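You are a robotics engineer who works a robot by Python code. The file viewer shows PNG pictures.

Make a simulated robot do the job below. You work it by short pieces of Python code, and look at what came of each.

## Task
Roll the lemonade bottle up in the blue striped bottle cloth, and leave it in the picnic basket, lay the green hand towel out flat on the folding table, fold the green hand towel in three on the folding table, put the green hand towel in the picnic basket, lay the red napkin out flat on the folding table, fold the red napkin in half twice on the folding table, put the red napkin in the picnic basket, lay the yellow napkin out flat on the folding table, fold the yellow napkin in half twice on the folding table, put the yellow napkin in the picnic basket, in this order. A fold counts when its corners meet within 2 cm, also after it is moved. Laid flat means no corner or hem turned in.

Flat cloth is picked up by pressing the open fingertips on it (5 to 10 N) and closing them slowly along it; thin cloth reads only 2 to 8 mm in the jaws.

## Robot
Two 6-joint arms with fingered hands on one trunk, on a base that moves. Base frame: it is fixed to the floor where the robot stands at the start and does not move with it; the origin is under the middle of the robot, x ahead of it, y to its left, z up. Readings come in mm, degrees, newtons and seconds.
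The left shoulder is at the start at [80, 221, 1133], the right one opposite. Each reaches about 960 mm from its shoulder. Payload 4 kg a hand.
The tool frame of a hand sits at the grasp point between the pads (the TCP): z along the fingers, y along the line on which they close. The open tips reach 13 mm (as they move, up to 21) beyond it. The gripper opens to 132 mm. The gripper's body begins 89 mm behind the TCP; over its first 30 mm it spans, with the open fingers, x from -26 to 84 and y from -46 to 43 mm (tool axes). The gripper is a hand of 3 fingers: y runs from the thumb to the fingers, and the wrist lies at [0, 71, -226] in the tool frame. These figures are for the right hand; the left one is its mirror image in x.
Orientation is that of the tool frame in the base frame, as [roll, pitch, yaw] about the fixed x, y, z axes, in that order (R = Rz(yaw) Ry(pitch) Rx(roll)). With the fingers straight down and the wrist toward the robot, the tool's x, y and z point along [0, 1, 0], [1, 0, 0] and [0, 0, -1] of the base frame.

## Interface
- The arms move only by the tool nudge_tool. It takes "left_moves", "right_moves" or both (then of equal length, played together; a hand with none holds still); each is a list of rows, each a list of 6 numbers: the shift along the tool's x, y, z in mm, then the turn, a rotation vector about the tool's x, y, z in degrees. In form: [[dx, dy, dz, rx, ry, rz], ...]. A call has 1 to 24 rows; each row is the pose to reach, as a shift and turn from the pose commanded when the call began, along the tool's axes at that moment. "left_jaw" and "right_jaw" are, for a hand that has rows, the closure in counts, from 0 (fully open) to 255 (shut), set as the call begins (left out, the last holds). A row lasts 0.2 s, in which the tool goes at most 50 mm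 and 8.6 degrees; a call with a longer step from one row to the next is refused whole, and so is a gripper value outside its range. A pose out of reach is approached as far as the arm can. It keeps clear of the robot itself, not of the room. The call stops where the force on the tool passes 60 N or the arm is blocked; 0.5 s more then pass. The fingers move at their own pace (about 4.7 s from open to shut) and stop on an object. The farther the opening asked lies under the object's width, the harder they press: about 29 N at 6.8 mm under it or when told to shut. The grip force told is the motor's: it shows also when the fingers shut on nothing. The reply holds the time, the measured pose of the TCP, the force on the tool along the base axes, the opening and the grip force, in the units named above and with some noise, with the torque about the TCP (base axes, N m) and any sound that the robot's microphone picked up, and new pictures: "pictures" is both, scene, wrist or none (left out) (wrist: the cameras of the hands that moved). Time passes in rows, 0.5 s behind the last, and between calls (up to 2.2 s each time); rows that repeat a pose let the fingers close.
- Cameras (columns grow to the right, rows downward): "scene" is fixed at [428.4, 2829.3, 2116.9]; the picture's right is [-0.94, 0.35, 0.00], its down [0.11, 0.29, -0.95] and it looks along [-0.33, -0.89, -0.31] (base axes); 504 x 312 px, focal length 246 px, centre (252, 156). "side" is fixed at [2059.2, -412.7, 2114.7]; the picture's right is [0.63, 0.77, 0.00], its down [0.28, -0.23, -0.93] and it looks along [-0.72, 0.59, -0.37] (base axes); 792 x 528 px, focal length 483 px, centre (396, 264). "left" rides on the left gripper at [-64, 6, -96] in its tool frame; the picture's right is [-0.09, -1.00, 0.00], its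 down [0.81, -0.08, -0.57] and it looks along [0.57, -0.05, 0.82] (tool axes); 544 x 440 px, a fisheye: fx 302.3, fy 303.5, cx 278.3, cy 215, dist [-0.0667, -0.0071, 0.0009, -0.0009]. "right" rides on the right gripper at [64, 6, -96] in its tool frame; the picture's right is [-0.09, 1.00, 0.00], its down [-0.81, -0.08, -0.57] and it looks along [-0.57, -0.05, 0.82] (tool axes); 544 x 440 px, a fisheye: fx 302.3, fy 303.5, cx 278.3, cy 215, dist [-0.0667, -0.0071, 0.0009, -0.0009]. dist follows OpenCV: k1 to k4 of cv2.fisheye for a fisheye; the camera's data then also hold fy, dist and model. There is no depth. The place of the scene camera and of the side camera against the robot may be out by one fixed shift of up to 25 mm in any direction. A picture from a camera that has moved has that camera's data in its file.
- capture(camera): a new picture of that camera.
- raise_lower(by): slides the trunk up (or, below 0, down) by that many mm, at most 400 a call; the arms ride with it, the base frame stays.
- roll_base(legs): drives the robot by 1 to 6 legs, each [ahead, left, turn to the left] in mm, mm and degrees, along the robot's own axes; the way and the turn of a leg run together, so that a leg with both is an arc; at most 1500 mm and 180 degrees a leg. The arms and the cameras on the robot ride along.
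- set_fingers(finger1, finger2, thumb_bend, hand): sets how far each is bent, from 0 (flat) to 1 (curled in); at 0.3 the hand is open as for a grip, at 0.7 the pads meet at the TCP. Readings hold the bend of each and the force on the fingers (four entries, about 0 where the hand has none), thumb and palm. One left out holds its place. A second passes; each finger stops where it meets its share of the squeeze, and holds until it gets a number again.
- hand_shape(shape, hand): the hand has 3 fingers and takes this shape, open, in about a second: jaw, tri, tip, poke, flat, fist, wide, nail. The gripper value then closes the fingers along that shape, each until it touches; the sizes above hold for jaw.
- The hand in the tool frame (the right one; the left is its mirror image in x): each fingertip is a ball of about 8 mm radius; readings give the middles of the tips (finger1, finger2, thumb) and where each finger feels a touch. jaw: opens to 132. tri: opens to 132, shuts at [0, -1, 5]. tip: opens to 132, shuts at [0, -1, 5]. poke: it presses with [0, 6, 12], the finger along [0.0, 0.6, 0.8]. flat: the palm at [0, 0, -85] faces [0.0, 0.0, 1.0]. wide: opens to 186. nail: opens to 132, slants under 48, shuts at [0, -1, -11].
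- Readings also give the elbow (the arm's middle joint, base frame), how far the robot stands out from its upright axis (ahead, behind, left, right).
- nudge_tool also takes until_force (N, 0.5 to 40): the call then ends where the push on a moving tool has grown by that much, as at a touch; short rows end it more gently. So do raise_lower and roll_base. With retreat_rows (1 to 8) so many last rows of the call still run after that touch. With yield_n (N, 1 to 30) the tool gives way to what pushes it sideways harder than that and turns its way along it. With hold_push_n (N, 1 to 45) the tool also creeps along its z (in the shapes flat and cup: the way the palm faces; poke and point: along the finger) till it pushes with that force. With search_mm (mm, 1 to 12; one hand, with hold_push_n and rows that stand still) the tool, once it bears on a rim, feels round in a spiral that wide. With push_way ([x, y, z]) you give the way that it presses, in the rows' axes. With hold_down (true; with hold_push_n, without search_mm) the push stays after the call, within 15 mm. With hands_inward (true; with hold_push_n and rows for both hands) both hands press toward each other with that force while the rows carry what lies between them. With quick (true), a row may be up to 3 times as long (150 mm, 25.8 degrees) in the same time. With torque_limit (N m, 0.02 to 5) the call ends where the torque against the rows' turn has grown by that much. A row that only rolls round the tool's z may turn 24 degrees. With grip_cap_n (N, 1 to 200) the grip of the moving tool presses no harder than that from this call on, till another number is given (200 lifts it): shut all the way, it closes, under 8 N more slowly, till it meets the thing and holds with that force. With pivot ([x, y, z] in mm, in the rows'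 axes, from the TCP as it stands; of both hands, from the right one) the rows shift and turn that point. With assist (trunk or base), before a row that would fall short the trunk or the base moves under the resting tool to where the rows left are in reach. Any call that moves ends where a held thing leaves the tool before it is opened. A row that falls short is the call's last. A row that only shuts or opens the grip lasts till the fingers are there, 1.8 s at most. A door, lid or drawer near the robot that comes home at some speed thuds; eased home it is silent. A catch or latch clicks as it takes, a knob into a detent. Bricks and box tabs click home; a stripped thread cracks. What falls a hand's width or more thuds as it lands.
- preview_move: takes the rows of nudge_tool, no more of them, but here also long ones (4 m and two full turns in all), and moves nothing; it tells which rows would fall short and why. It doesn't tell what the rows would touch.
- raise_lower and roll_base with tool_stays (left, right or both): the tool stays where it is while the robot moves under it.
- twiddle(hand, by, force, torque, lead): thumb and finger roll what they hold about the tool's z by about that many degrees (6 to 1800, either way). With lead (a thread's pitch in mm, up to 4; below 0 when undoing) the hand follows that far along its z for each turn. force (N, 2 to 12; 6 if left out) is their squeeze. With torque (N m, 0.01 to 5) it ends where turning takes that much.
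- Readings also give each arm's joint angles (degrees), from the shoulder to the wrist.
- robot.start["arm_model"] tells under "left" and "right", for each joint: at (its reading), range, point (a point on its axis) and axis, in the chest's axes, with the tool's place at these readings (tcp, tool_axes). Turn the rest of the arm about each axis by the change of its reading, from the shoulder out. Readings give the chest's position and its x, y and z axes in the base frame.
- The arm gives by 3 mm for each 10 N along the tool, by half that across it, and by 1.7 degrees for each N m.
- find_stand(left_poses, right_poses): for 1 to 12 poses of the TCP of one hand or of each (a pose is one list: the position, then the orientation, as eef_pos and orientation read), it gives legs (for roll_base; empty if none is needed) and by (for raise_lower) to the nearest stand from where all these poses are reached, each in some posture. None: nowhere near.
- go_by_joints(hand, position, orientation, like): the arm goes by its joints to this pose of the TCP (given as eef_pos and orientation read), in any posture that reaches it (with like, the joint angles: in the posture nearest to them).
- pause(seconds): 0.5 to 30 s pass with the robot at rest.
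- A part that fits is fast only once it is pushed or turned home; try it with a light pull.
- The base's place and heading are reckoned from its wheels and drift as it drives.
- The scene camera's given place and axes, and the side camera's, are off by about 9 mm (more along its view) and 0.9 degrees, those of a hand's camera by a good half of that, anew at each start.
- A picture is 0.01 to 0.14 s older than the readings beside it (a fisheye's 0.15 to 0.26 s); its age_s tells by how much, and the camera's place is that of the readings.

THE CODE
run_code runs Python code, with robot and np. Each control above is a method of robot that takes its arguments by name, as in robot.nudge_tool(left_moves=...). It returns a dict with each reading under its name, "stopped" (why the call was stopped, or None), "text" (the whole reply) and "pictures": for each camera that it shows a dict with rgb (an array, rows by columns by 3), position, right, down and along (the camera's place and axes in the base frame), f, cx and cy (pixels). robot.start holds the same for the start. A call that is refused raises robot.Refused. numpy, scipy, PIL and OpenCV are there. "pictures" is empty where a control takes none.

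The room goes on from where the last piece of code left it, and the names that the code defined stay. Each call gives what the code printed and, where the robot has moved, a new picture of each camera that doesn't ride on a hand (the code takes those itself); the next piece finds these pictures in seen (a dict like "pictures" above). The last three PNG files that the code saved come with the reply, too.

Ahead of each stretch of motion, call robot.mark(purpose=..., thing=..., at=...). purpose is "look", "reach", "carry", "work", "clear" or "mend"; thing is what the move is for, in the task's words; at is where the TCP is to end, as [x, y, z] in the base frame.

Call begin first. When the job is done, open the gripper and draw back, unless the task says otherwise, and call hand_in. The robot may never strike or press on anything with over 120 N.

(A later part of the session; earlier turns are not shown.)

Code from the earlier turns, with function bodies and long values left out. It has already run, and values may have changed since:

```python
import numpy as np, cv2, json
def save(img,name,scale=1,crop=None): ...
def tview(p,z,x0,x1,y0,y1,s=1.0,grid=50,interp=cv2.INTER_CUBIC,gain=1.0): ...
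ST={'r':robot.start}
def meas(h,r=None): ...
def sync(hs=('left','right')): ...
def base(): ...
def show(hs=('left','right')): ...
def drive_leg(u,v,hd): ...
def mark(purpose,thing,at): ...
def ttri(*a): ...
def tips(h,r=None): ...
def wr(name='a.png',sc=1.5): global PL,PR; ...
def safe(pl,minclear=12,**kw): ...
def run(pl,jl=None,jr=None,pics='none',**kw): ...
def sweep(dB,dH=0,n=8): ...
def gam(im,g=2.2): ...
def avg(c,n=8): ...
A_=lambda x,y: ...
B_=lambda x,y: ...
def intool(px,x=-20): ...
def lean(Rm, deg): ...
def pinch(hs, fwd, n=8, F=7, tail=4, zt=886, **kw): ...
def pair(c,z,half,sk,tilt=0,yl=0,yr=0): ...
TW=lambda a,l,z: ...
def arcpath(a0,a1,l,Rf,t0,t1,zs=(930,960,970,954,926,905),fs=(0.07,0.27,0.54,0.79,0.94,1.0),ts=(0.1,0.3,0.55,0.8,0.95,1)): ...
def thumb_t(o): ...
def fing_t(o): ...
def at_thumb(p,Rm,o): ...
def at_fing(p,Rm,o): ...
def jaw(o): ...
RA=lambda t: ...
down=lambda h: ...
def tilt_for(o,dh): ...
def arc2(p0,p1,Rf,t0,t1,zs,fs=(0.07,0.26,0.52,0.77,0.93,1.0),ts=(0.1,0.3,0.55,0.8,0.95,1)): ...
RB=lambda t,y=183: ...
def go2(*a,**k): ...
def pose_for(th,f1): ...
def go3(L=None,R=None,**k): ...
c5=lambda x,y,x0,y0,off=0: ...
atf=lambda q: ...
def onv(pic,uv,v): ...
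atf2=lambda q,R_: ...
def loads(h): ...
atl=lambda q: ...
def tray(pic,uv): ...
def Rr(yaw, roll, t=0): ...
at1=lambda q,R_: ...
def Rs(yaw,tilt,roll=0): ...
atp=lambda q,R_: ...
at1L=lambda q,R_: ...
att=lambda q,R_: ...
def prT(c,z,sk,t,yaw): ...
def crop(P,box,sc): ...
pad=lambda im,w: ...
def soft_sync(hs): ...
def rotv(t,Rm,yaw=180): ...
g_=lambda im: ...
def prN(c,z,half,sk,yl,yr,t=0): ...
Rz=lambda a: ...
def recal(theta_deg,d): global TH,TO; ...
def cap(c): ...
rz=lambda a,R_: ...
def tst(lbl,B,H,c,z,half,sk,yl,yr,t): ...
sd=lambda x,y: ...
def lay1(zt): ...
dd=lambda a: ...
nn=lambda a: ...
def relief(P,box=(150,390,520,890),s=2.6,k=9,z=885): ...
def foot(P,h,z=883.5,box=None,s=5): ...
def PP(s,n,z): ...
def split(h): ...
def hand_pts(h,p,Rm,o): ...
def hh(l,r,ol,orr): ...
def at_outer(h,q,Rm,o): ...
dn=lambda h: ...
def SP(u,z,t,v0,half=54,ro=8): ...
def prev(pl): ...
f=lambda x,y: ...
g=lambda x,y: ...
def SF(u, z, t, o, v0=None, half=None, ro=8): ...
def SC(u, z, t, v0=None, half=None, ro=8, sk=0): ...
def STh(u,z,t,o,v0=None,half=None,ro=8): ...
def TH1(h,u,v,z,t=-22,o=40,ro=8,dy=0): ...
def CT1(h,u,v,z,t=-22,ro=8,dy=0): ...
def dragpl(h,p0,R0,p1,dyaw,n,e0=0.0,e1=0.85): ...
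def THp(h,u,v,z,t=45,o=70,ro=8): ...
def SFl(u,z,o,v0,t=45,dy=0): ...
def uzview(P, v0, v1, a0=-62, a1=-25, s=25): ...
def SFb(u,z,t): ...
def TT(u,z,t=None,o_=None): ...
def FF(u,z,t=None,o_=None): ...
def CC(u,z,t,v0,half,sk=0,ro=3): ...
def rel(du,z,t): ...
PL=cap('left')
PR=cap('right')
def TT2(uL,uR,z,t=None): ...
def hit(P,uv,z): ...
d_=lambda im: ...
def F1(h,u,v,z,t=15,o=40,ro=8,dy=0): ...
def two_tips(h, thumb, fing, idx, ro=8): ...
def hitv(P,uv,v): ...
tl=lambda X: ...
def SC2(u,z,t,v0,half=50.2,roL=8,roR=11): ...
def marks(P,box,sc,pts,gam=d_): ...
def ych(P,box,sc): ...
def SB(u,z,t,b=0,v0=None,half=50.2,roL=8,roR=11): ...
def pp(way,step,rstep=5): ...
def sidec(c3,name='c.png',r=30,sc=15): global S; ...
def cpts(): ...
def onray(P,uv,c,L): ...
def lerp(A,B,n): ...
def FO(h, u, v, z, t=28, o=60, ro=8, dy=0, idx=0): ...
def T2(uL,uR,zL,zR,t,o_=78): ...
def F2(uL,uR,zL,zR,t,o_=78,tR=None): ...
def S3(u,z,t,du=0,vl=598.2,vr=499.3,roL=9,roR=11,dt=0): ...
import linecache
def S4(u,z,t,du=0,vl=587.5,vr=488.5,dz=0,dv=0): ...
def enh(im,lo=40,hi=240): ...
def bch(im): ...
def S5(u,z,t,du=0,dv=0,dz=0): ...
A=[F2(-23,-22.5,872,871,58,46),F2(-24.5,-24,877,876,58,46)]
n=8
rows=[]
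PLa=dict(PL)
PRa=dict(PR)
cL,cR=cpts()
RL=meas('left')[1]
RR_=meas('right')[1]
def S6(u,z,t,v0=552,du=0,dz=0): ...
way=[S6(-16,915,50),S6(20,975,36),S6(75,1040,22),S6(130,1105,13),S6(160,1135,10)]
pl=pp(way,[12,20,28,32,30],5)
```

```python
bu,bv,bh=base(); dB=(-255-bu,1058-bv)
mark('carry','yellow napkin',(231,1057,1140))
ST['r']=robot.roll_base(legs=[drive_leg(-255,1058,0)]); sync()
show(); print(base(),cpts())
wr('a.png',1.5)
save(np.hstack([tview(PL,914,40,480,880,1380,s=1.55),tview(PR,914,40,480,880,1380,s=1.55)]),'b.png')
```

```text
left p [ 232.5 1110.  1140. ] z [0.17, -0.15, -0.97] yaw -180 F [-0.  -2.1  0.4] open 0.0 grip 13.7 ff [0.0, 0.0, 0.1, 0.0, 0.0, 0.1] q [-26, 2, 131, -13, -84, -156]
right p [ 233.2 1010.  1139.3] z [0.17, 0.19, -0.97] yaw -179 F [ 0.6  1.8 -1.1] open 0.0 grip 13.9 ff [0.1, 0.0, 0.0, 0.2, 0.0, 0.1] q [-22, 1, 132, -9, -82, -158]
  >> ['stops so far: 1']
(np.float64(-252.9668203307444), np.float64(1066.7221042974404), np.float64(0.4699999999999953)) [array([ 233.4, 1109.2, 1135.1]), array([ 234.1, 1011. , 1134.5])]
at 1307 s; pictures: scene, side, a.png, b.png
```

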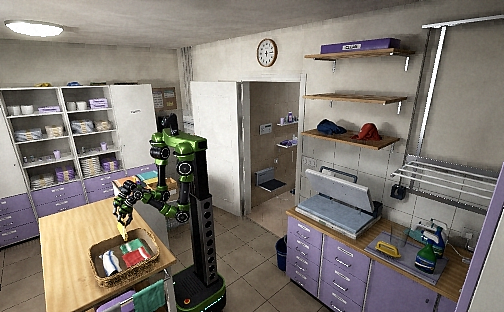

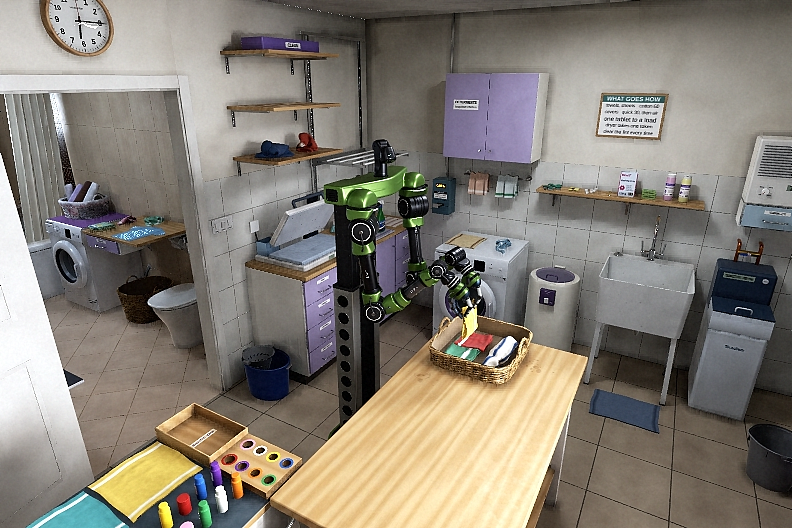

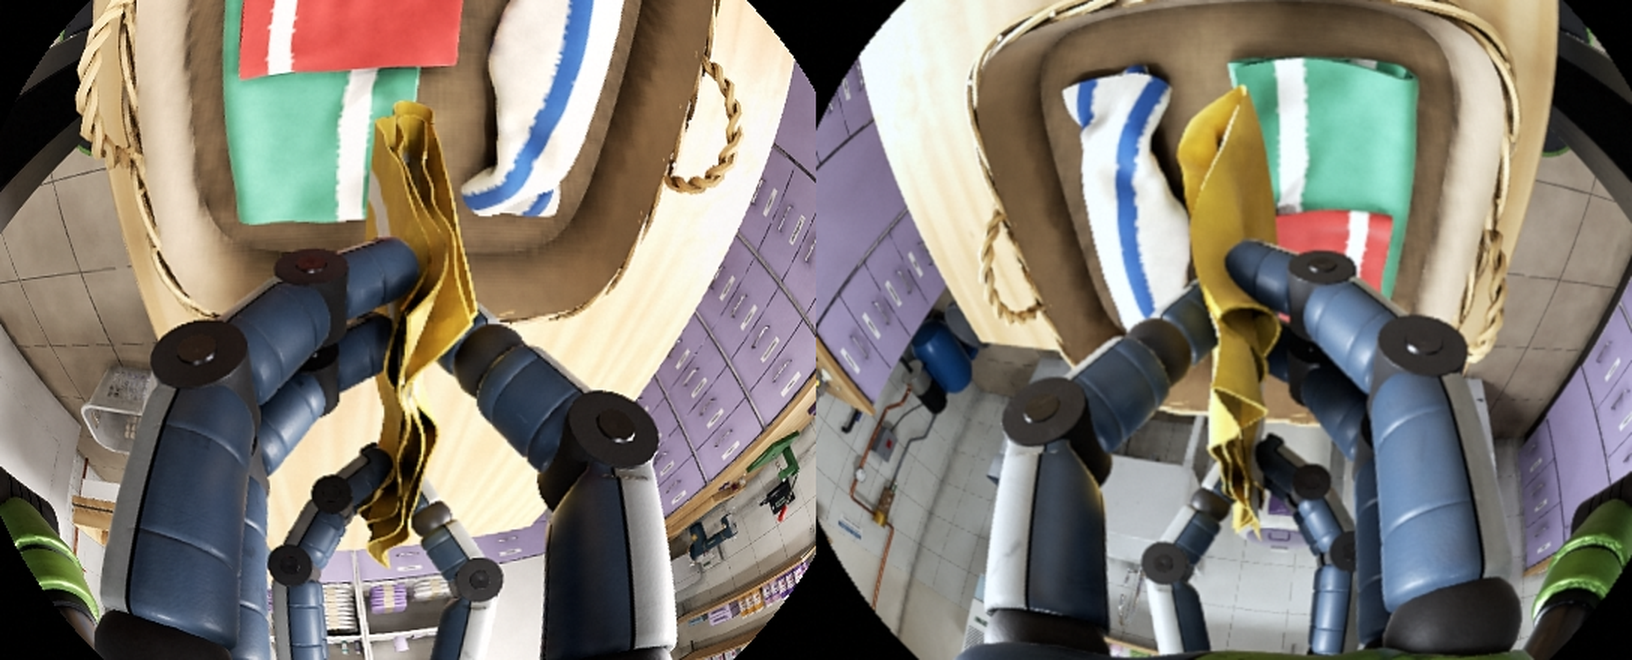

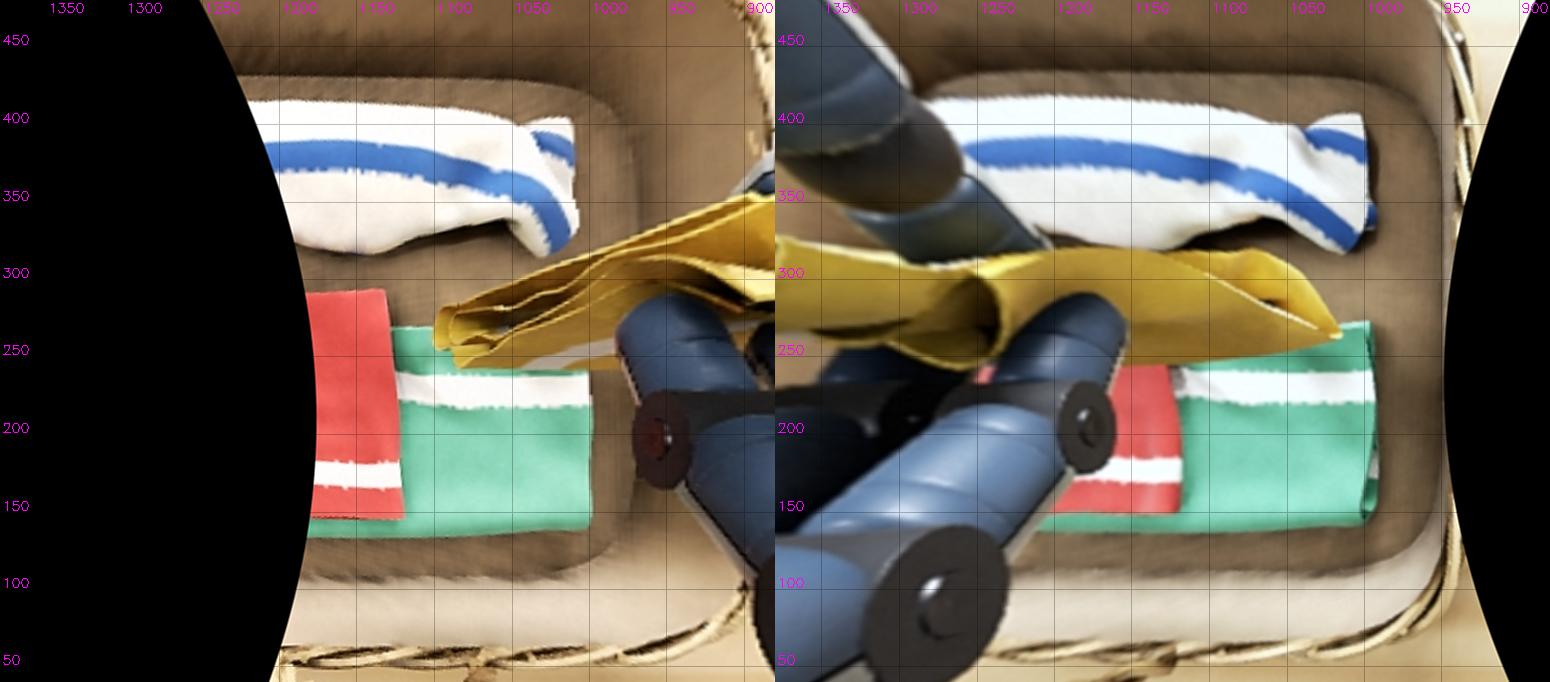

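```python
V1=1045.5
way=[S6(272,1095,10,1052),S6(286,1042,10,V1),S6(283,1021,10,V1),S6(265,1006,11,V1),S6(240,983,13,V1),S6(215,958,16,V1),S6(199,941,19,V1),S6(193,934.5,20,V1)]
pl=pp(way,[20,16,10,10,10,10,8,5],5); safe(pl,12)
mark('carry','yellow napkin',(193,V1,939))
try: run(pl)
except RuntimeError as e: print(e)
show(); print(tips('left'),tips('right'))
wr('a.png',1.5)
```

```text
left rows 23 worst 0.0@8 maxjump 4 end [-35, -17, 110, -37, -41, -127] clear 20 hand/basket
right rows 23 worst 0.0@2 maxjump 4 end [-26, -21, 112, -26, -35, -138] clear 30 hand/basket
  arm-arm 44 hand/hand
left p [ 191.1 1097.6  939.3] z [0.34, -0.16, -0.93] yaw -180 F [ 1.  -2.1  1.4] open 0.0 grip 13.7 ff [0.1, 0.1, 0.0, 0.0, 0.1, 0.0] q [-35, -17, 110, -37, -41, -127]
right p [190.9 997.3 939.5] z [0.34, 0.19, -0.92] yaw -180 F [ 0.6  1.7 -1. ] open 0.0 grip 13.7 ff [0.0, 0.1, 0.1, 0.0, 0.0, 0.0] q [-26, -21, 113, -26, -35, -139]
  >> ["left joints allow a turn about the tool's z of: [20.0, -120.0]", "right joints allow a turn about the tool's z of: [130.0, -10.0]", 'stops so far: 1']
[[ 187.4 1108.5  928.2]
 [ 185.1 1084.   931.8]
 [ 200.1 1097.   936.3]] [[ 187.9  986.5  929.6]
 [ 186.8 1010.7  933.1]
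 [ 198.9  998.3  937.1]]
at 1312 s; pictures: scene, side, a.png
```

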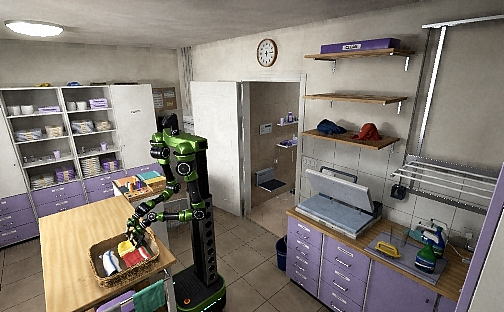

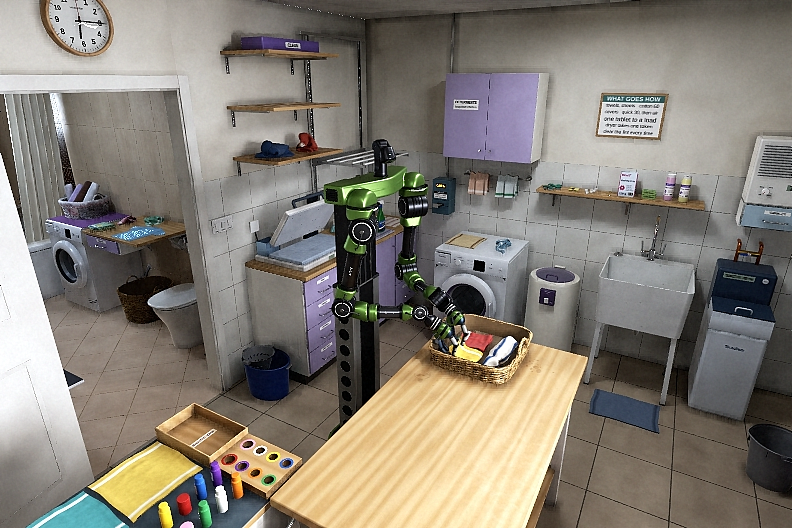

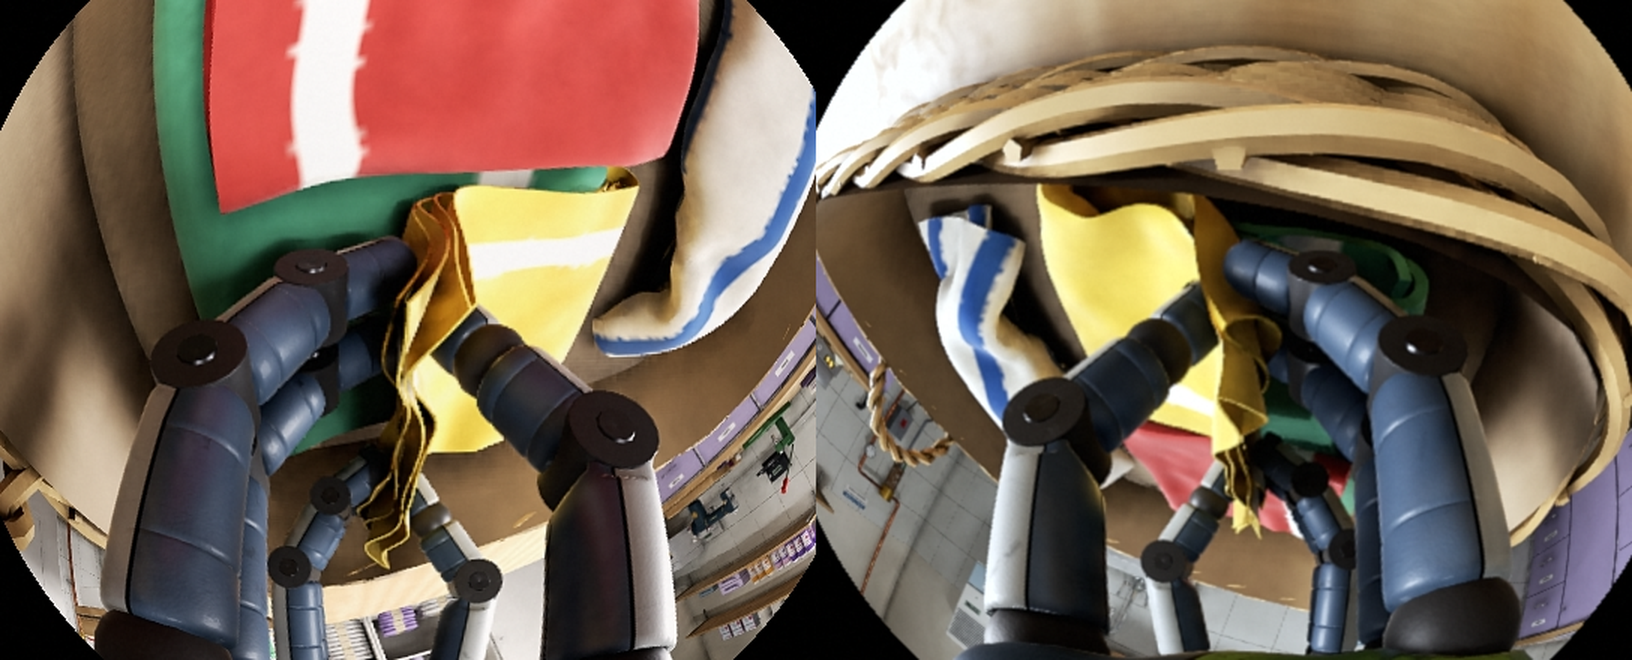

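```python
VL=1095; VR=996
rows=[]
for i in range(1,14):
    o_=min(62,max(0,5.7*i-6)); s=min(1,i/9); u=max(131,186-0.92*o_)
    rows.append(F2(u,u,931,931,20-12*s,o_))
pl={'left':[r[0] for r in rows],'right':[r[1] for r in rows]}
safe(pl,12)
mark('clear','yellow napkin',(168,V1,941))
try: run(pl,jl=jaw(62),jr=jaw(62))
except RuntimeError as e: print(e)
show(); print(tips('left'),tips('right'))
wr('a.png',1.5)
save(np.hstack([tview(PL,920,100,330,940,1160,s=3.4,grid=20),tview(PR,920,100,330,940,1160,s=3.4,grid=20)]),'b.png')
```

```text
left rows 13 worst 0.0@10 maxjump 2 end [-33, -14, 112, -22, -54, -139] clear 23 hand/basket
right rows 13 worst 0.0@10 maxjump 3 end [-23, -18, 115, -13, -49, -149] clear 30 hand/basket
  arm-arm 45 hand/hand
left p [ 168.1 1098.   941.5] z [0.14, -0.16, -0.98] yaw -180 F [0.4 0.6 0.7] open 62.3 grip 0.1 ff [0.0, 0.0, 0.0, 0.0, 0.1, 0.0] q [-33, -15, 113, -22, -54, -139]
right p [168.4 996.8 941.6] z [0.14, 0.19, -0.97] yaw -180 F [ 1.3 -0.8 -1.4] open 62.4 grip 0.1 ff [0.0, 0.1, 0.1, 0.0, 0.0, 0.1] q [-24, -18, 115, -13, -50, -148]
  >> ["left joints allow a turn about the tool's z of: [20.0, -90.0]", "right joints allow a turn about the tool's z of: [100.0, -10.0]", 'stops so far: 1']
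[[ 129.5 1109.   929.2]
 [ 130.2 1085.   932.7]
 [ 209.1 1097.4  943.3]] [[ 130.2  985.6  928.4]
 [ 130.4 1009.5  933.9]
 [ 208.8  997.1  943.3]]
at 1316 s; pictures: scene, side, a.png, b.png
```

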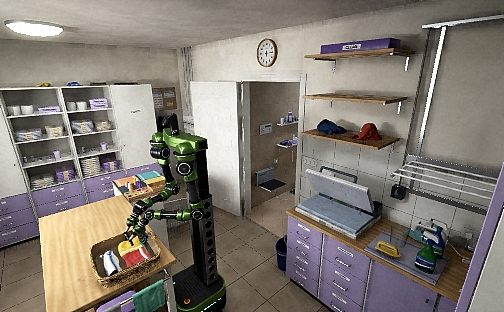

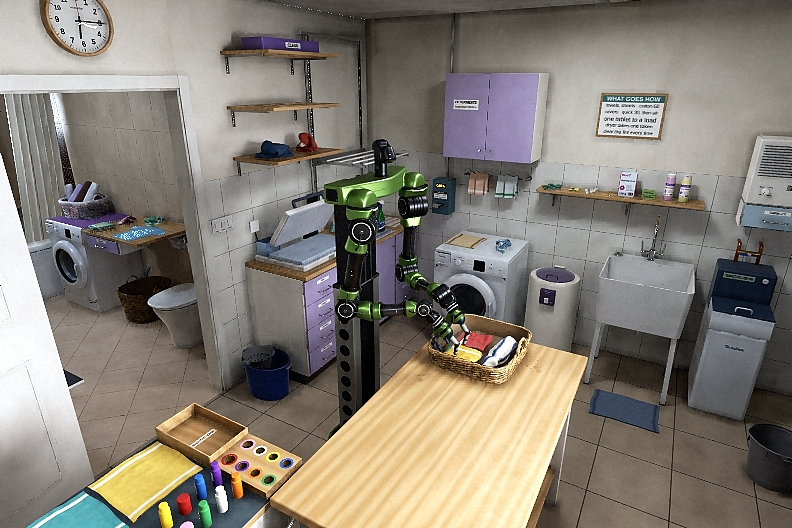

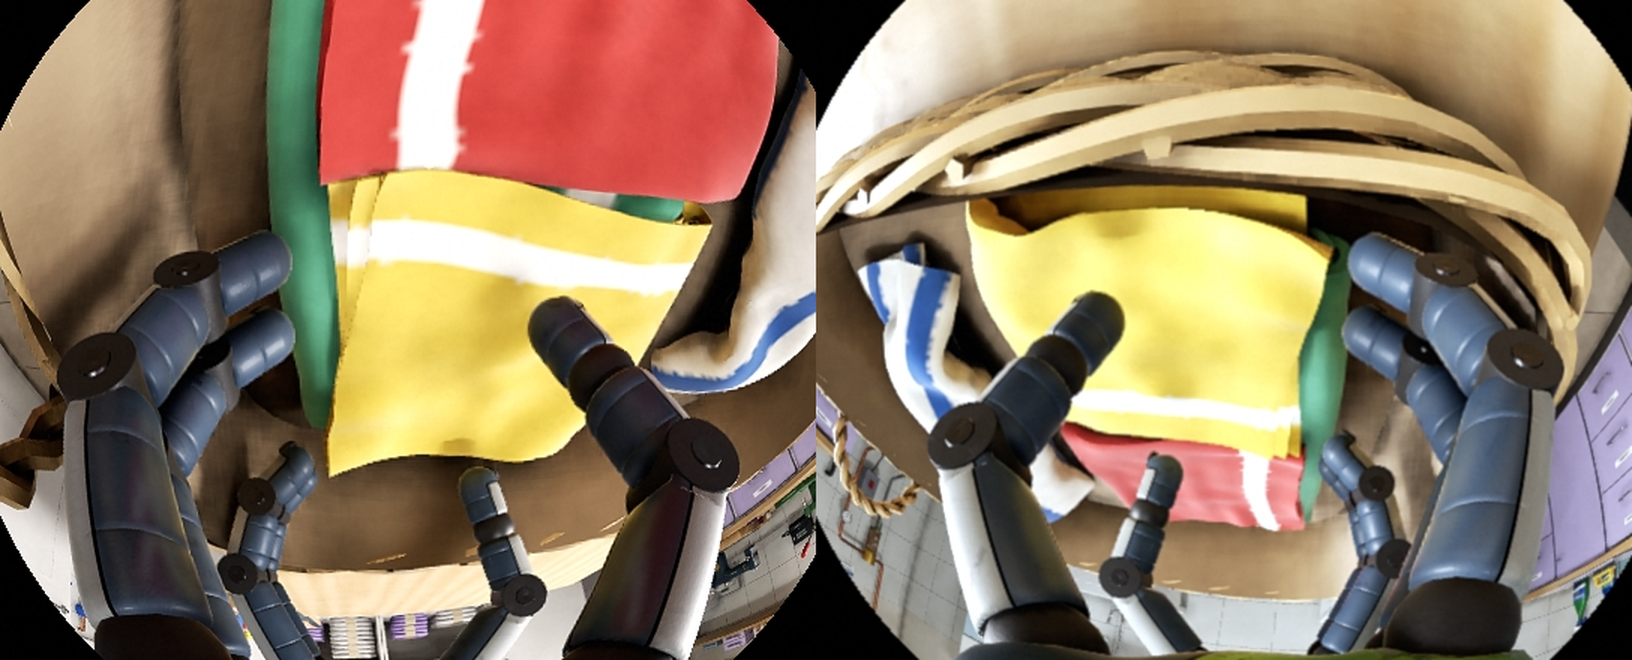

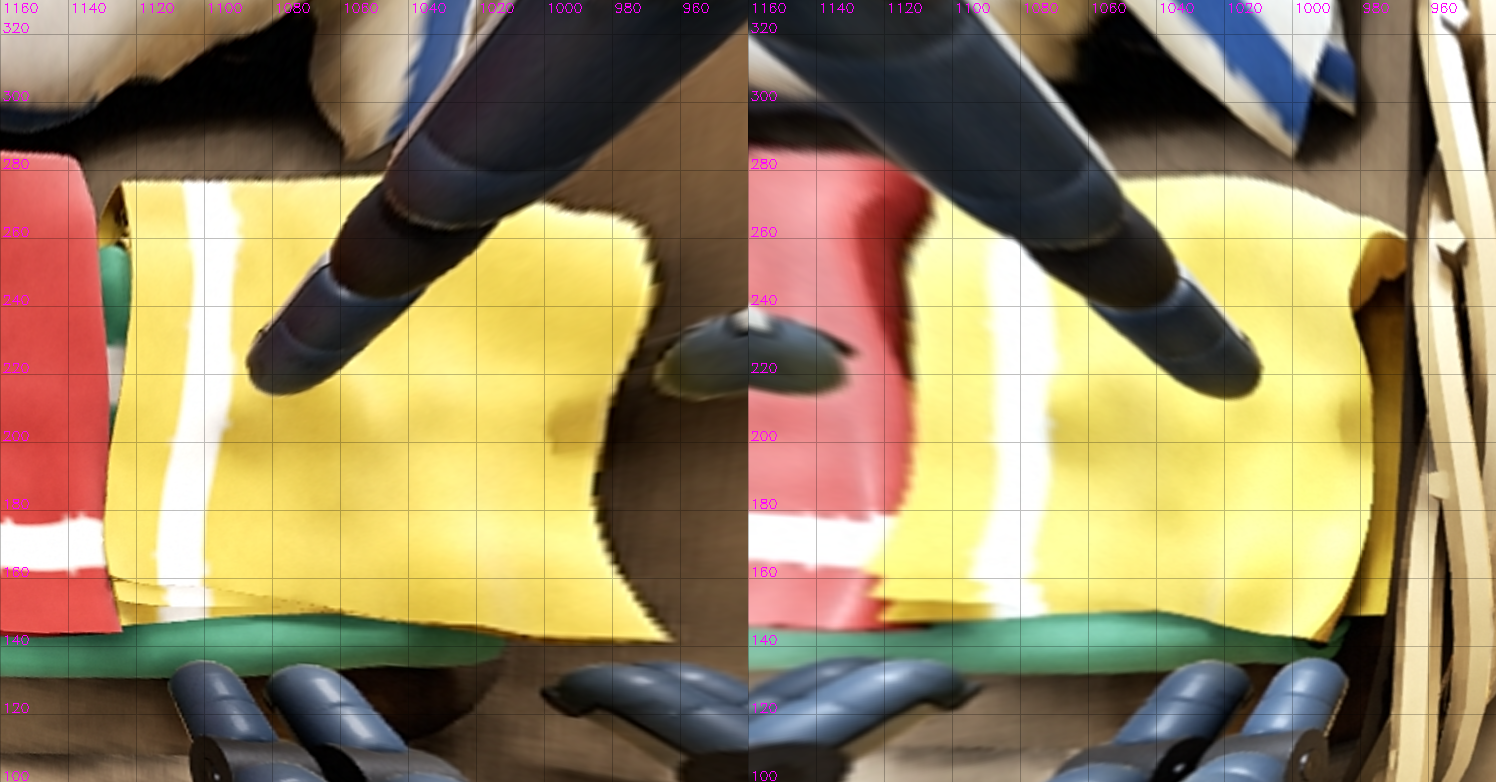

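```python
L1=dict(PL); L1['rgb']=avg('left',6); R1_=dict(PR); R1_['rgb']=avg('right',6)
way=[F2(131,131,946,946,8,62),F2(142,142,1000,1000,4,62),F2(165,165,1050,1050,1,62)]
pl=pp(way,[8,18,22],4); safe(pl,12)
mark('clear','yellow napkin',(204,V1,1056))
try: run(pl)
except RuntimeError as e: print(e)
show(); wr('a.png',1.5)
save(np.hstack([crop(L1,(195,90,295,190),7),crop(R1_,(270,255,370,355),7)]),'b.png')
save(np.hstack([crop(L1,(190,260,290,360),7),crop(R1_,(280,110,380,210),7)]),'c.png')
```

```text
left rows 8 worst 0.0@0 maxjump 4 end [-28, -2, 122, -11, -80, -152] clear 37 hand/basket
right rows 8 worst 0.0@7 maxjump 5 end [-19, -5, 125, -5, -78, -157] clear 42 hand/basket
  arm-arm 45 hand/hand
left p [ 202.3 1097.8 1056.4] z [0.02, -0.15, -0.99] yaw -180 F [-0.   1.   0.3] open 62.4 grip 0.1 ff [0.1, 0.0, 0.0, 0.0, 0.0, 0.0] q [-28, -2, 122, -12, -80, -152]
right p [ 203.3  997.  1056.1] z [0.02, 0.19, -0.98] yaw -180 F [-0.1 -0.7 -1.1] open 62.4 grip 0.0 ff [0.0, 0.0, 0.0, 0.0, 0.1, 0.0] q [-20, -5, 126, -5, -78, -157]
  >> ["left joints allow a turn about the tool's z of: [10.0, -60.0]", "right joints allow a turn about the tool's z of: [60.0, -10.0]", 'stops so far: 1']
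at 1318 s; pictures: scene, side, a.png, b.png, c.png
```

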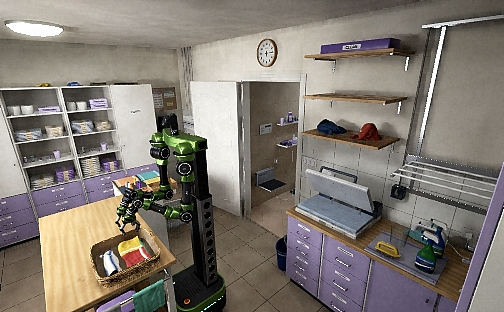

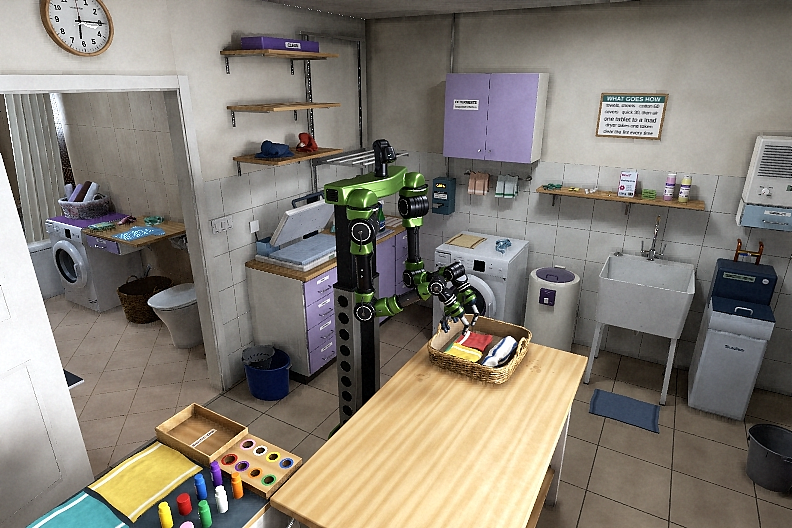

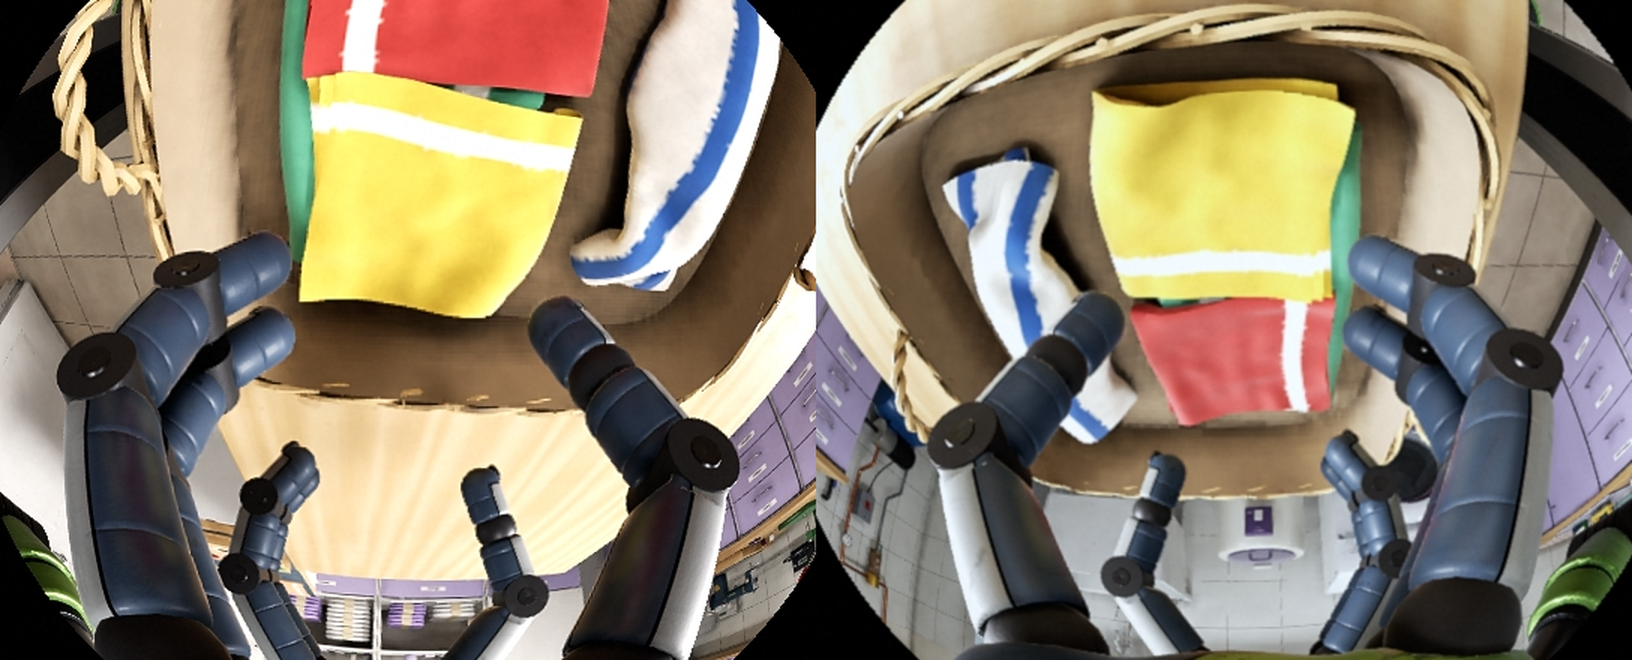

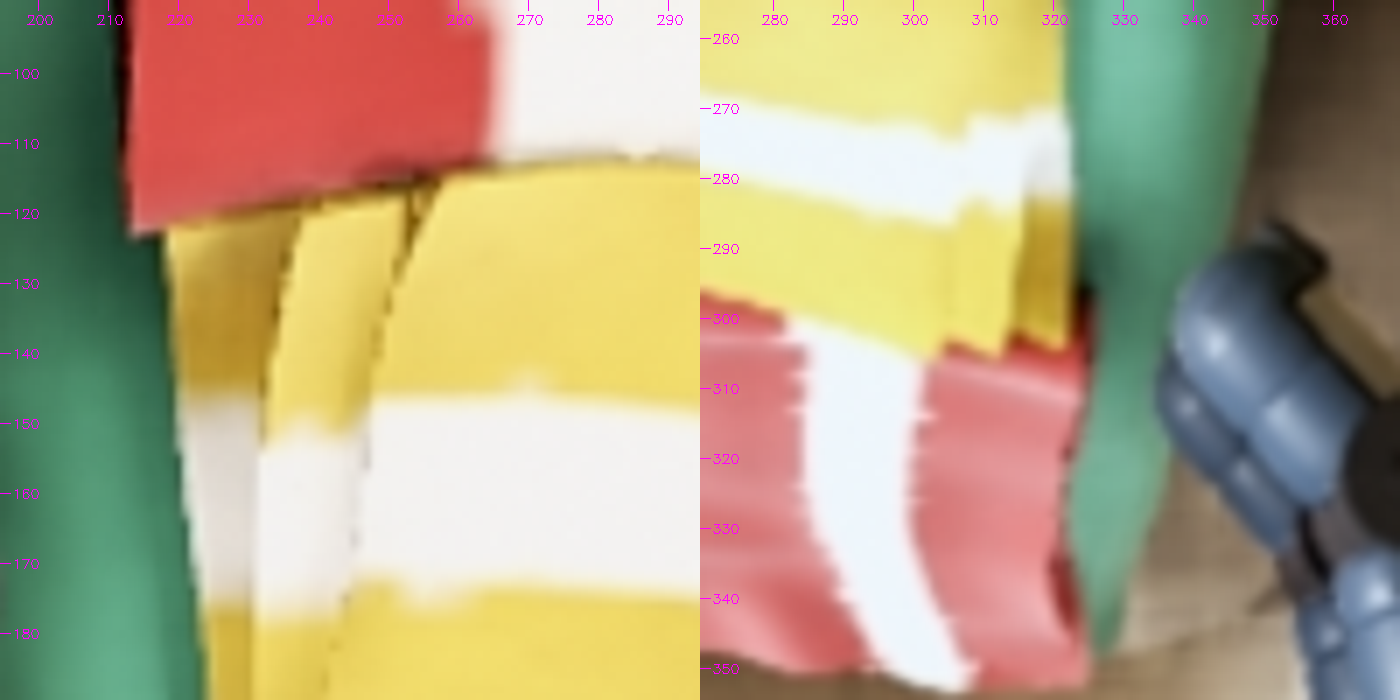

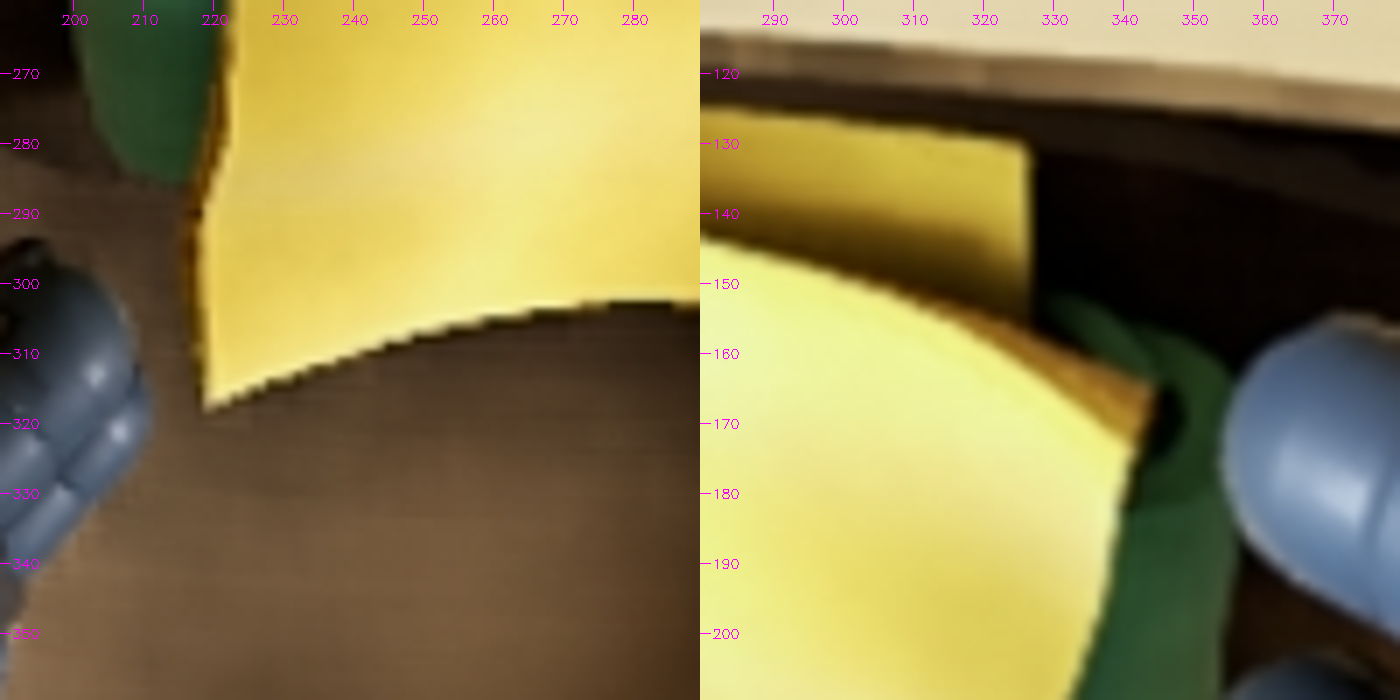

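```python
for n_,a_,b_ in(('Flow',(218,122),(321.5,304.5)),('Fup',(238,120),(312.5,306)),('Tup',(258,115),(303,306))):
    print(n_,ttri((L1,a_),(R1_,b_)))
up=ttri((L1,(219,318)),(R1_,(343,168)),(PR,g(1354,107)),(PL,f(299,301))); print('up fold',up)
lo=ttri((R1_,(326.5,130.5)),(PR,g(1337,84))); print('low fold',lo,np.linalg.norm(up[0]-lo[0]))
for z in(905,910,915,920): print(z,hit(R1_,(326.5,130.5),z),hit(PR,g(1337,84),z))
PRa=dict(PR); PRa['rgb']=avg('right',6); save(crop(PRa,(310,40,380,110),12),'b.png')
```

```text
Flow (array([ 146.8, 1124. ,  918.9]), array([0.8, 0.8]))
Fup (array([ 154.1, 1125.4,  919.8]), array([0.5, 0.5]))
Tup (array([ 161.7, 1127.5,  919.2]), array([0.5, 0.5]))
up fold (array([142.5, 984.4, 930. ]), array([0.4, 0.5, 1.1, 1.1]))
low fold (array([149. , 977.3, 912.7]), array([0.3, 0.3])) 19.822406354647157
905 [149.1 981.6 905. ] [147.1 979.7 905. ]
910 [149.2 978.7 910. ] [148.2 978.2 910. ]
915 [149.2 975.7 915. ] [149.2 976.8 915. ]
920 [149.2 972.7 920. ] [150.2 975.3 920. ]
at 1318 s; pictures: b.png
```

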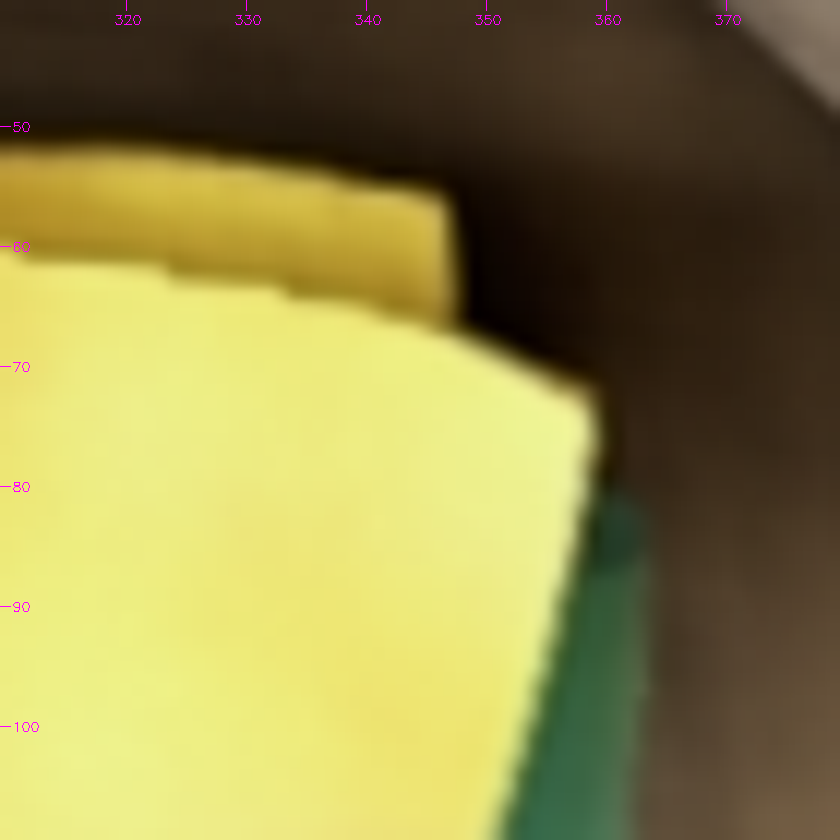

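```python
def Pz(u,z,t,half): 
    return [(np.array([u,1046+sg*half,z],float),rotv(t,Rr(180,-sg*ro))) for sg,ro in((1,9),(-1,11))]
way=[Pz(195,1105,1,62),Pz(172,1145,2,85),Pz(160,1160,3,100)]
pl=pp(way,[12,11,8],4); safe(pl,20); print(len(pl['left']))
mark('clear','picnic basket',(160,1046,1160))
run(pl,0,0); show(); wr('a.png',1.5)
SS=cap('side'); SS['rgb']=avg('side',6); save(crop(SS,(415,290,545,400),8),'b.png')
```

```text
left rows 13 worst 0.0@6 maxjump 2 end [-23, -2, 142, -9, -97, -159] clear 157 hand/basket
right rows 13 worst 0.0@7 maxjump 2 end [-12, -5, 145, 0, -96, -164] clear 160 hand/basket
  arm-arm 48 hand/hand
13
left p [ 159.6 1147.5 1160.1] z [0.05, -0.16, -0.99] yaw -180 F [0.6 0.6 0.3] open 131.8 grip 0.1 ff [0.1, 0.0, 0.1, 0.0, 0.1, 0.1] q [-23, -2, 142, -9, -98, -159]
right p [ 159.7  948.6 1160.7] z [0.05, 0.19, -0.98] yaw 180 F [ 0.5 -0.3 -0.7] open 131.3 grip 0.1 ff [0.0, 0.0, 0.0, 0.1, 0.0, 0.1] q [-13, -4, 145, -1, -97, -163]
  >> ["left joints allow a turn about the tool's z of: [10.0, -40.0]", "right joints allow a turn about the tool's z of: [40.0, -10.0]", 'stops so far: 1']
at 1321 s; pictures: scene, side, a.png, b.png
```

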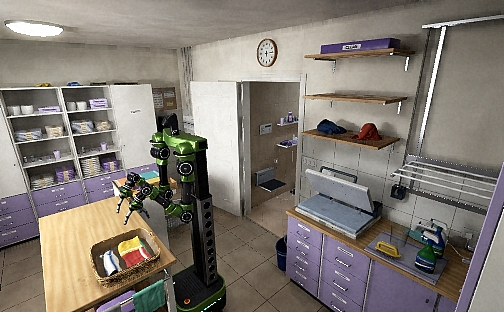

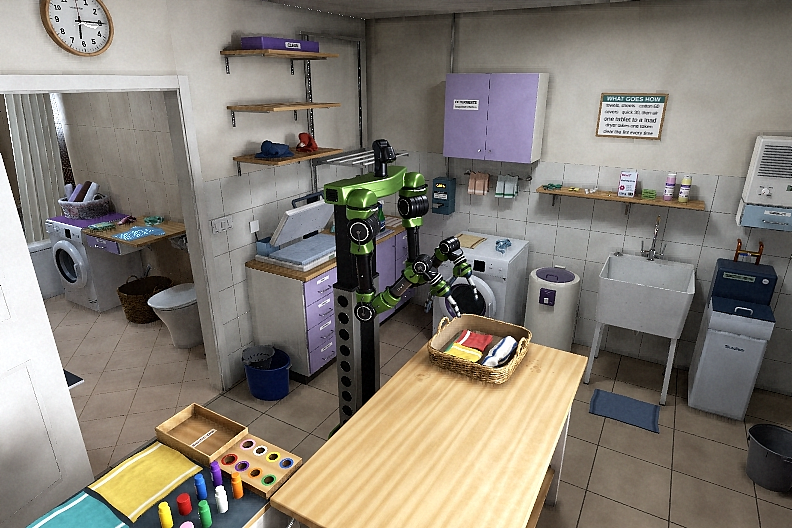

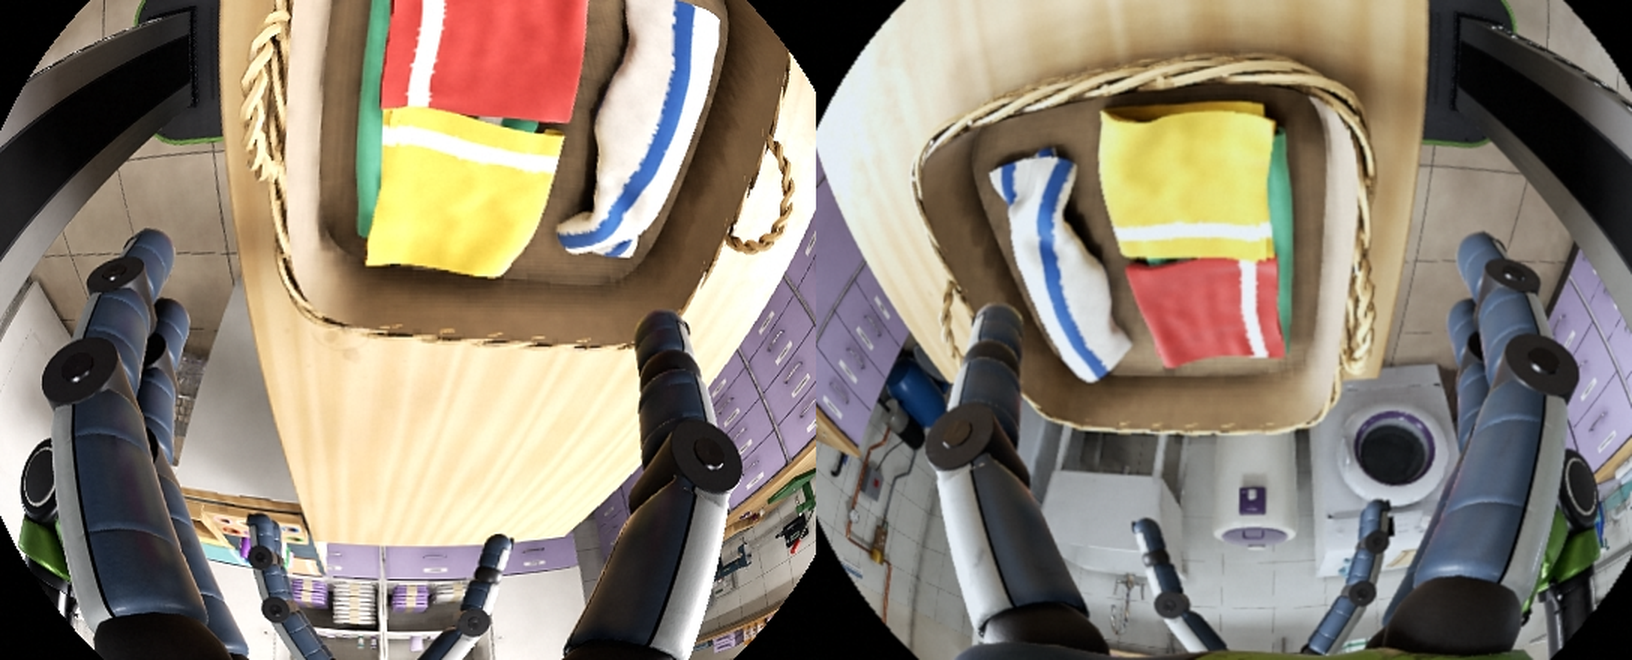

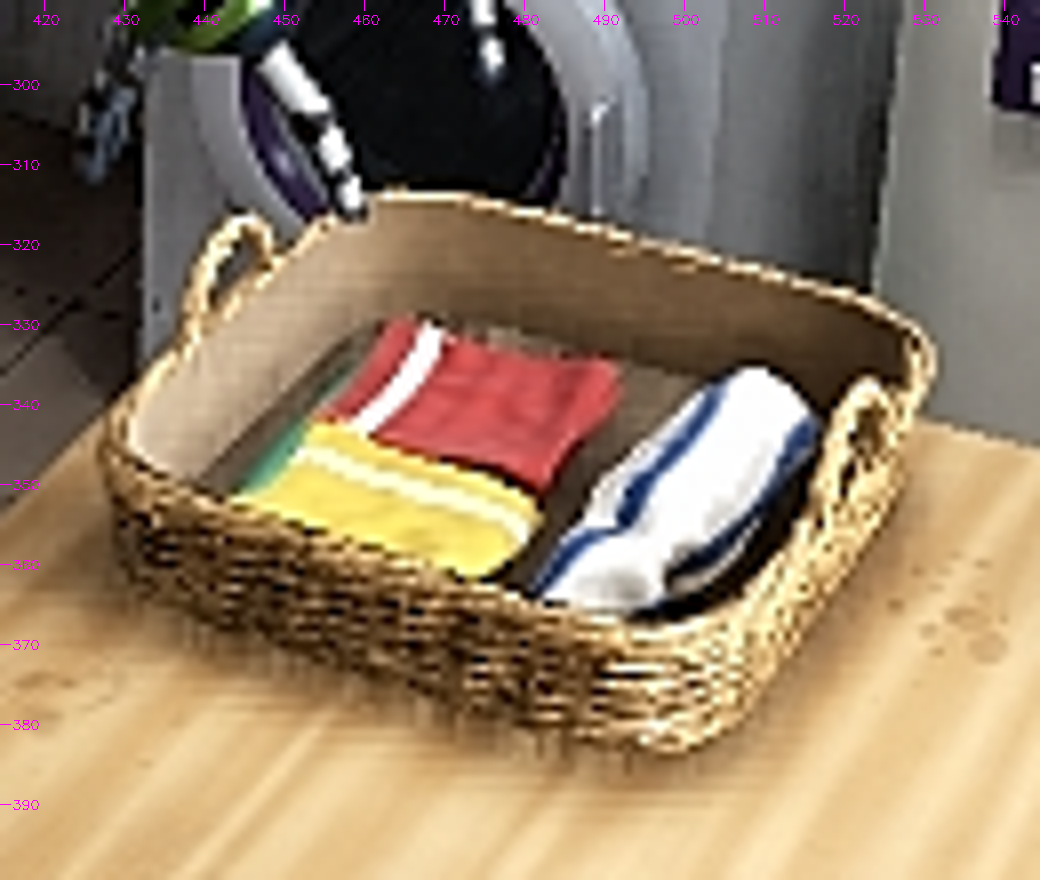

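Request:
hand_in()

```text
Handed in.
```

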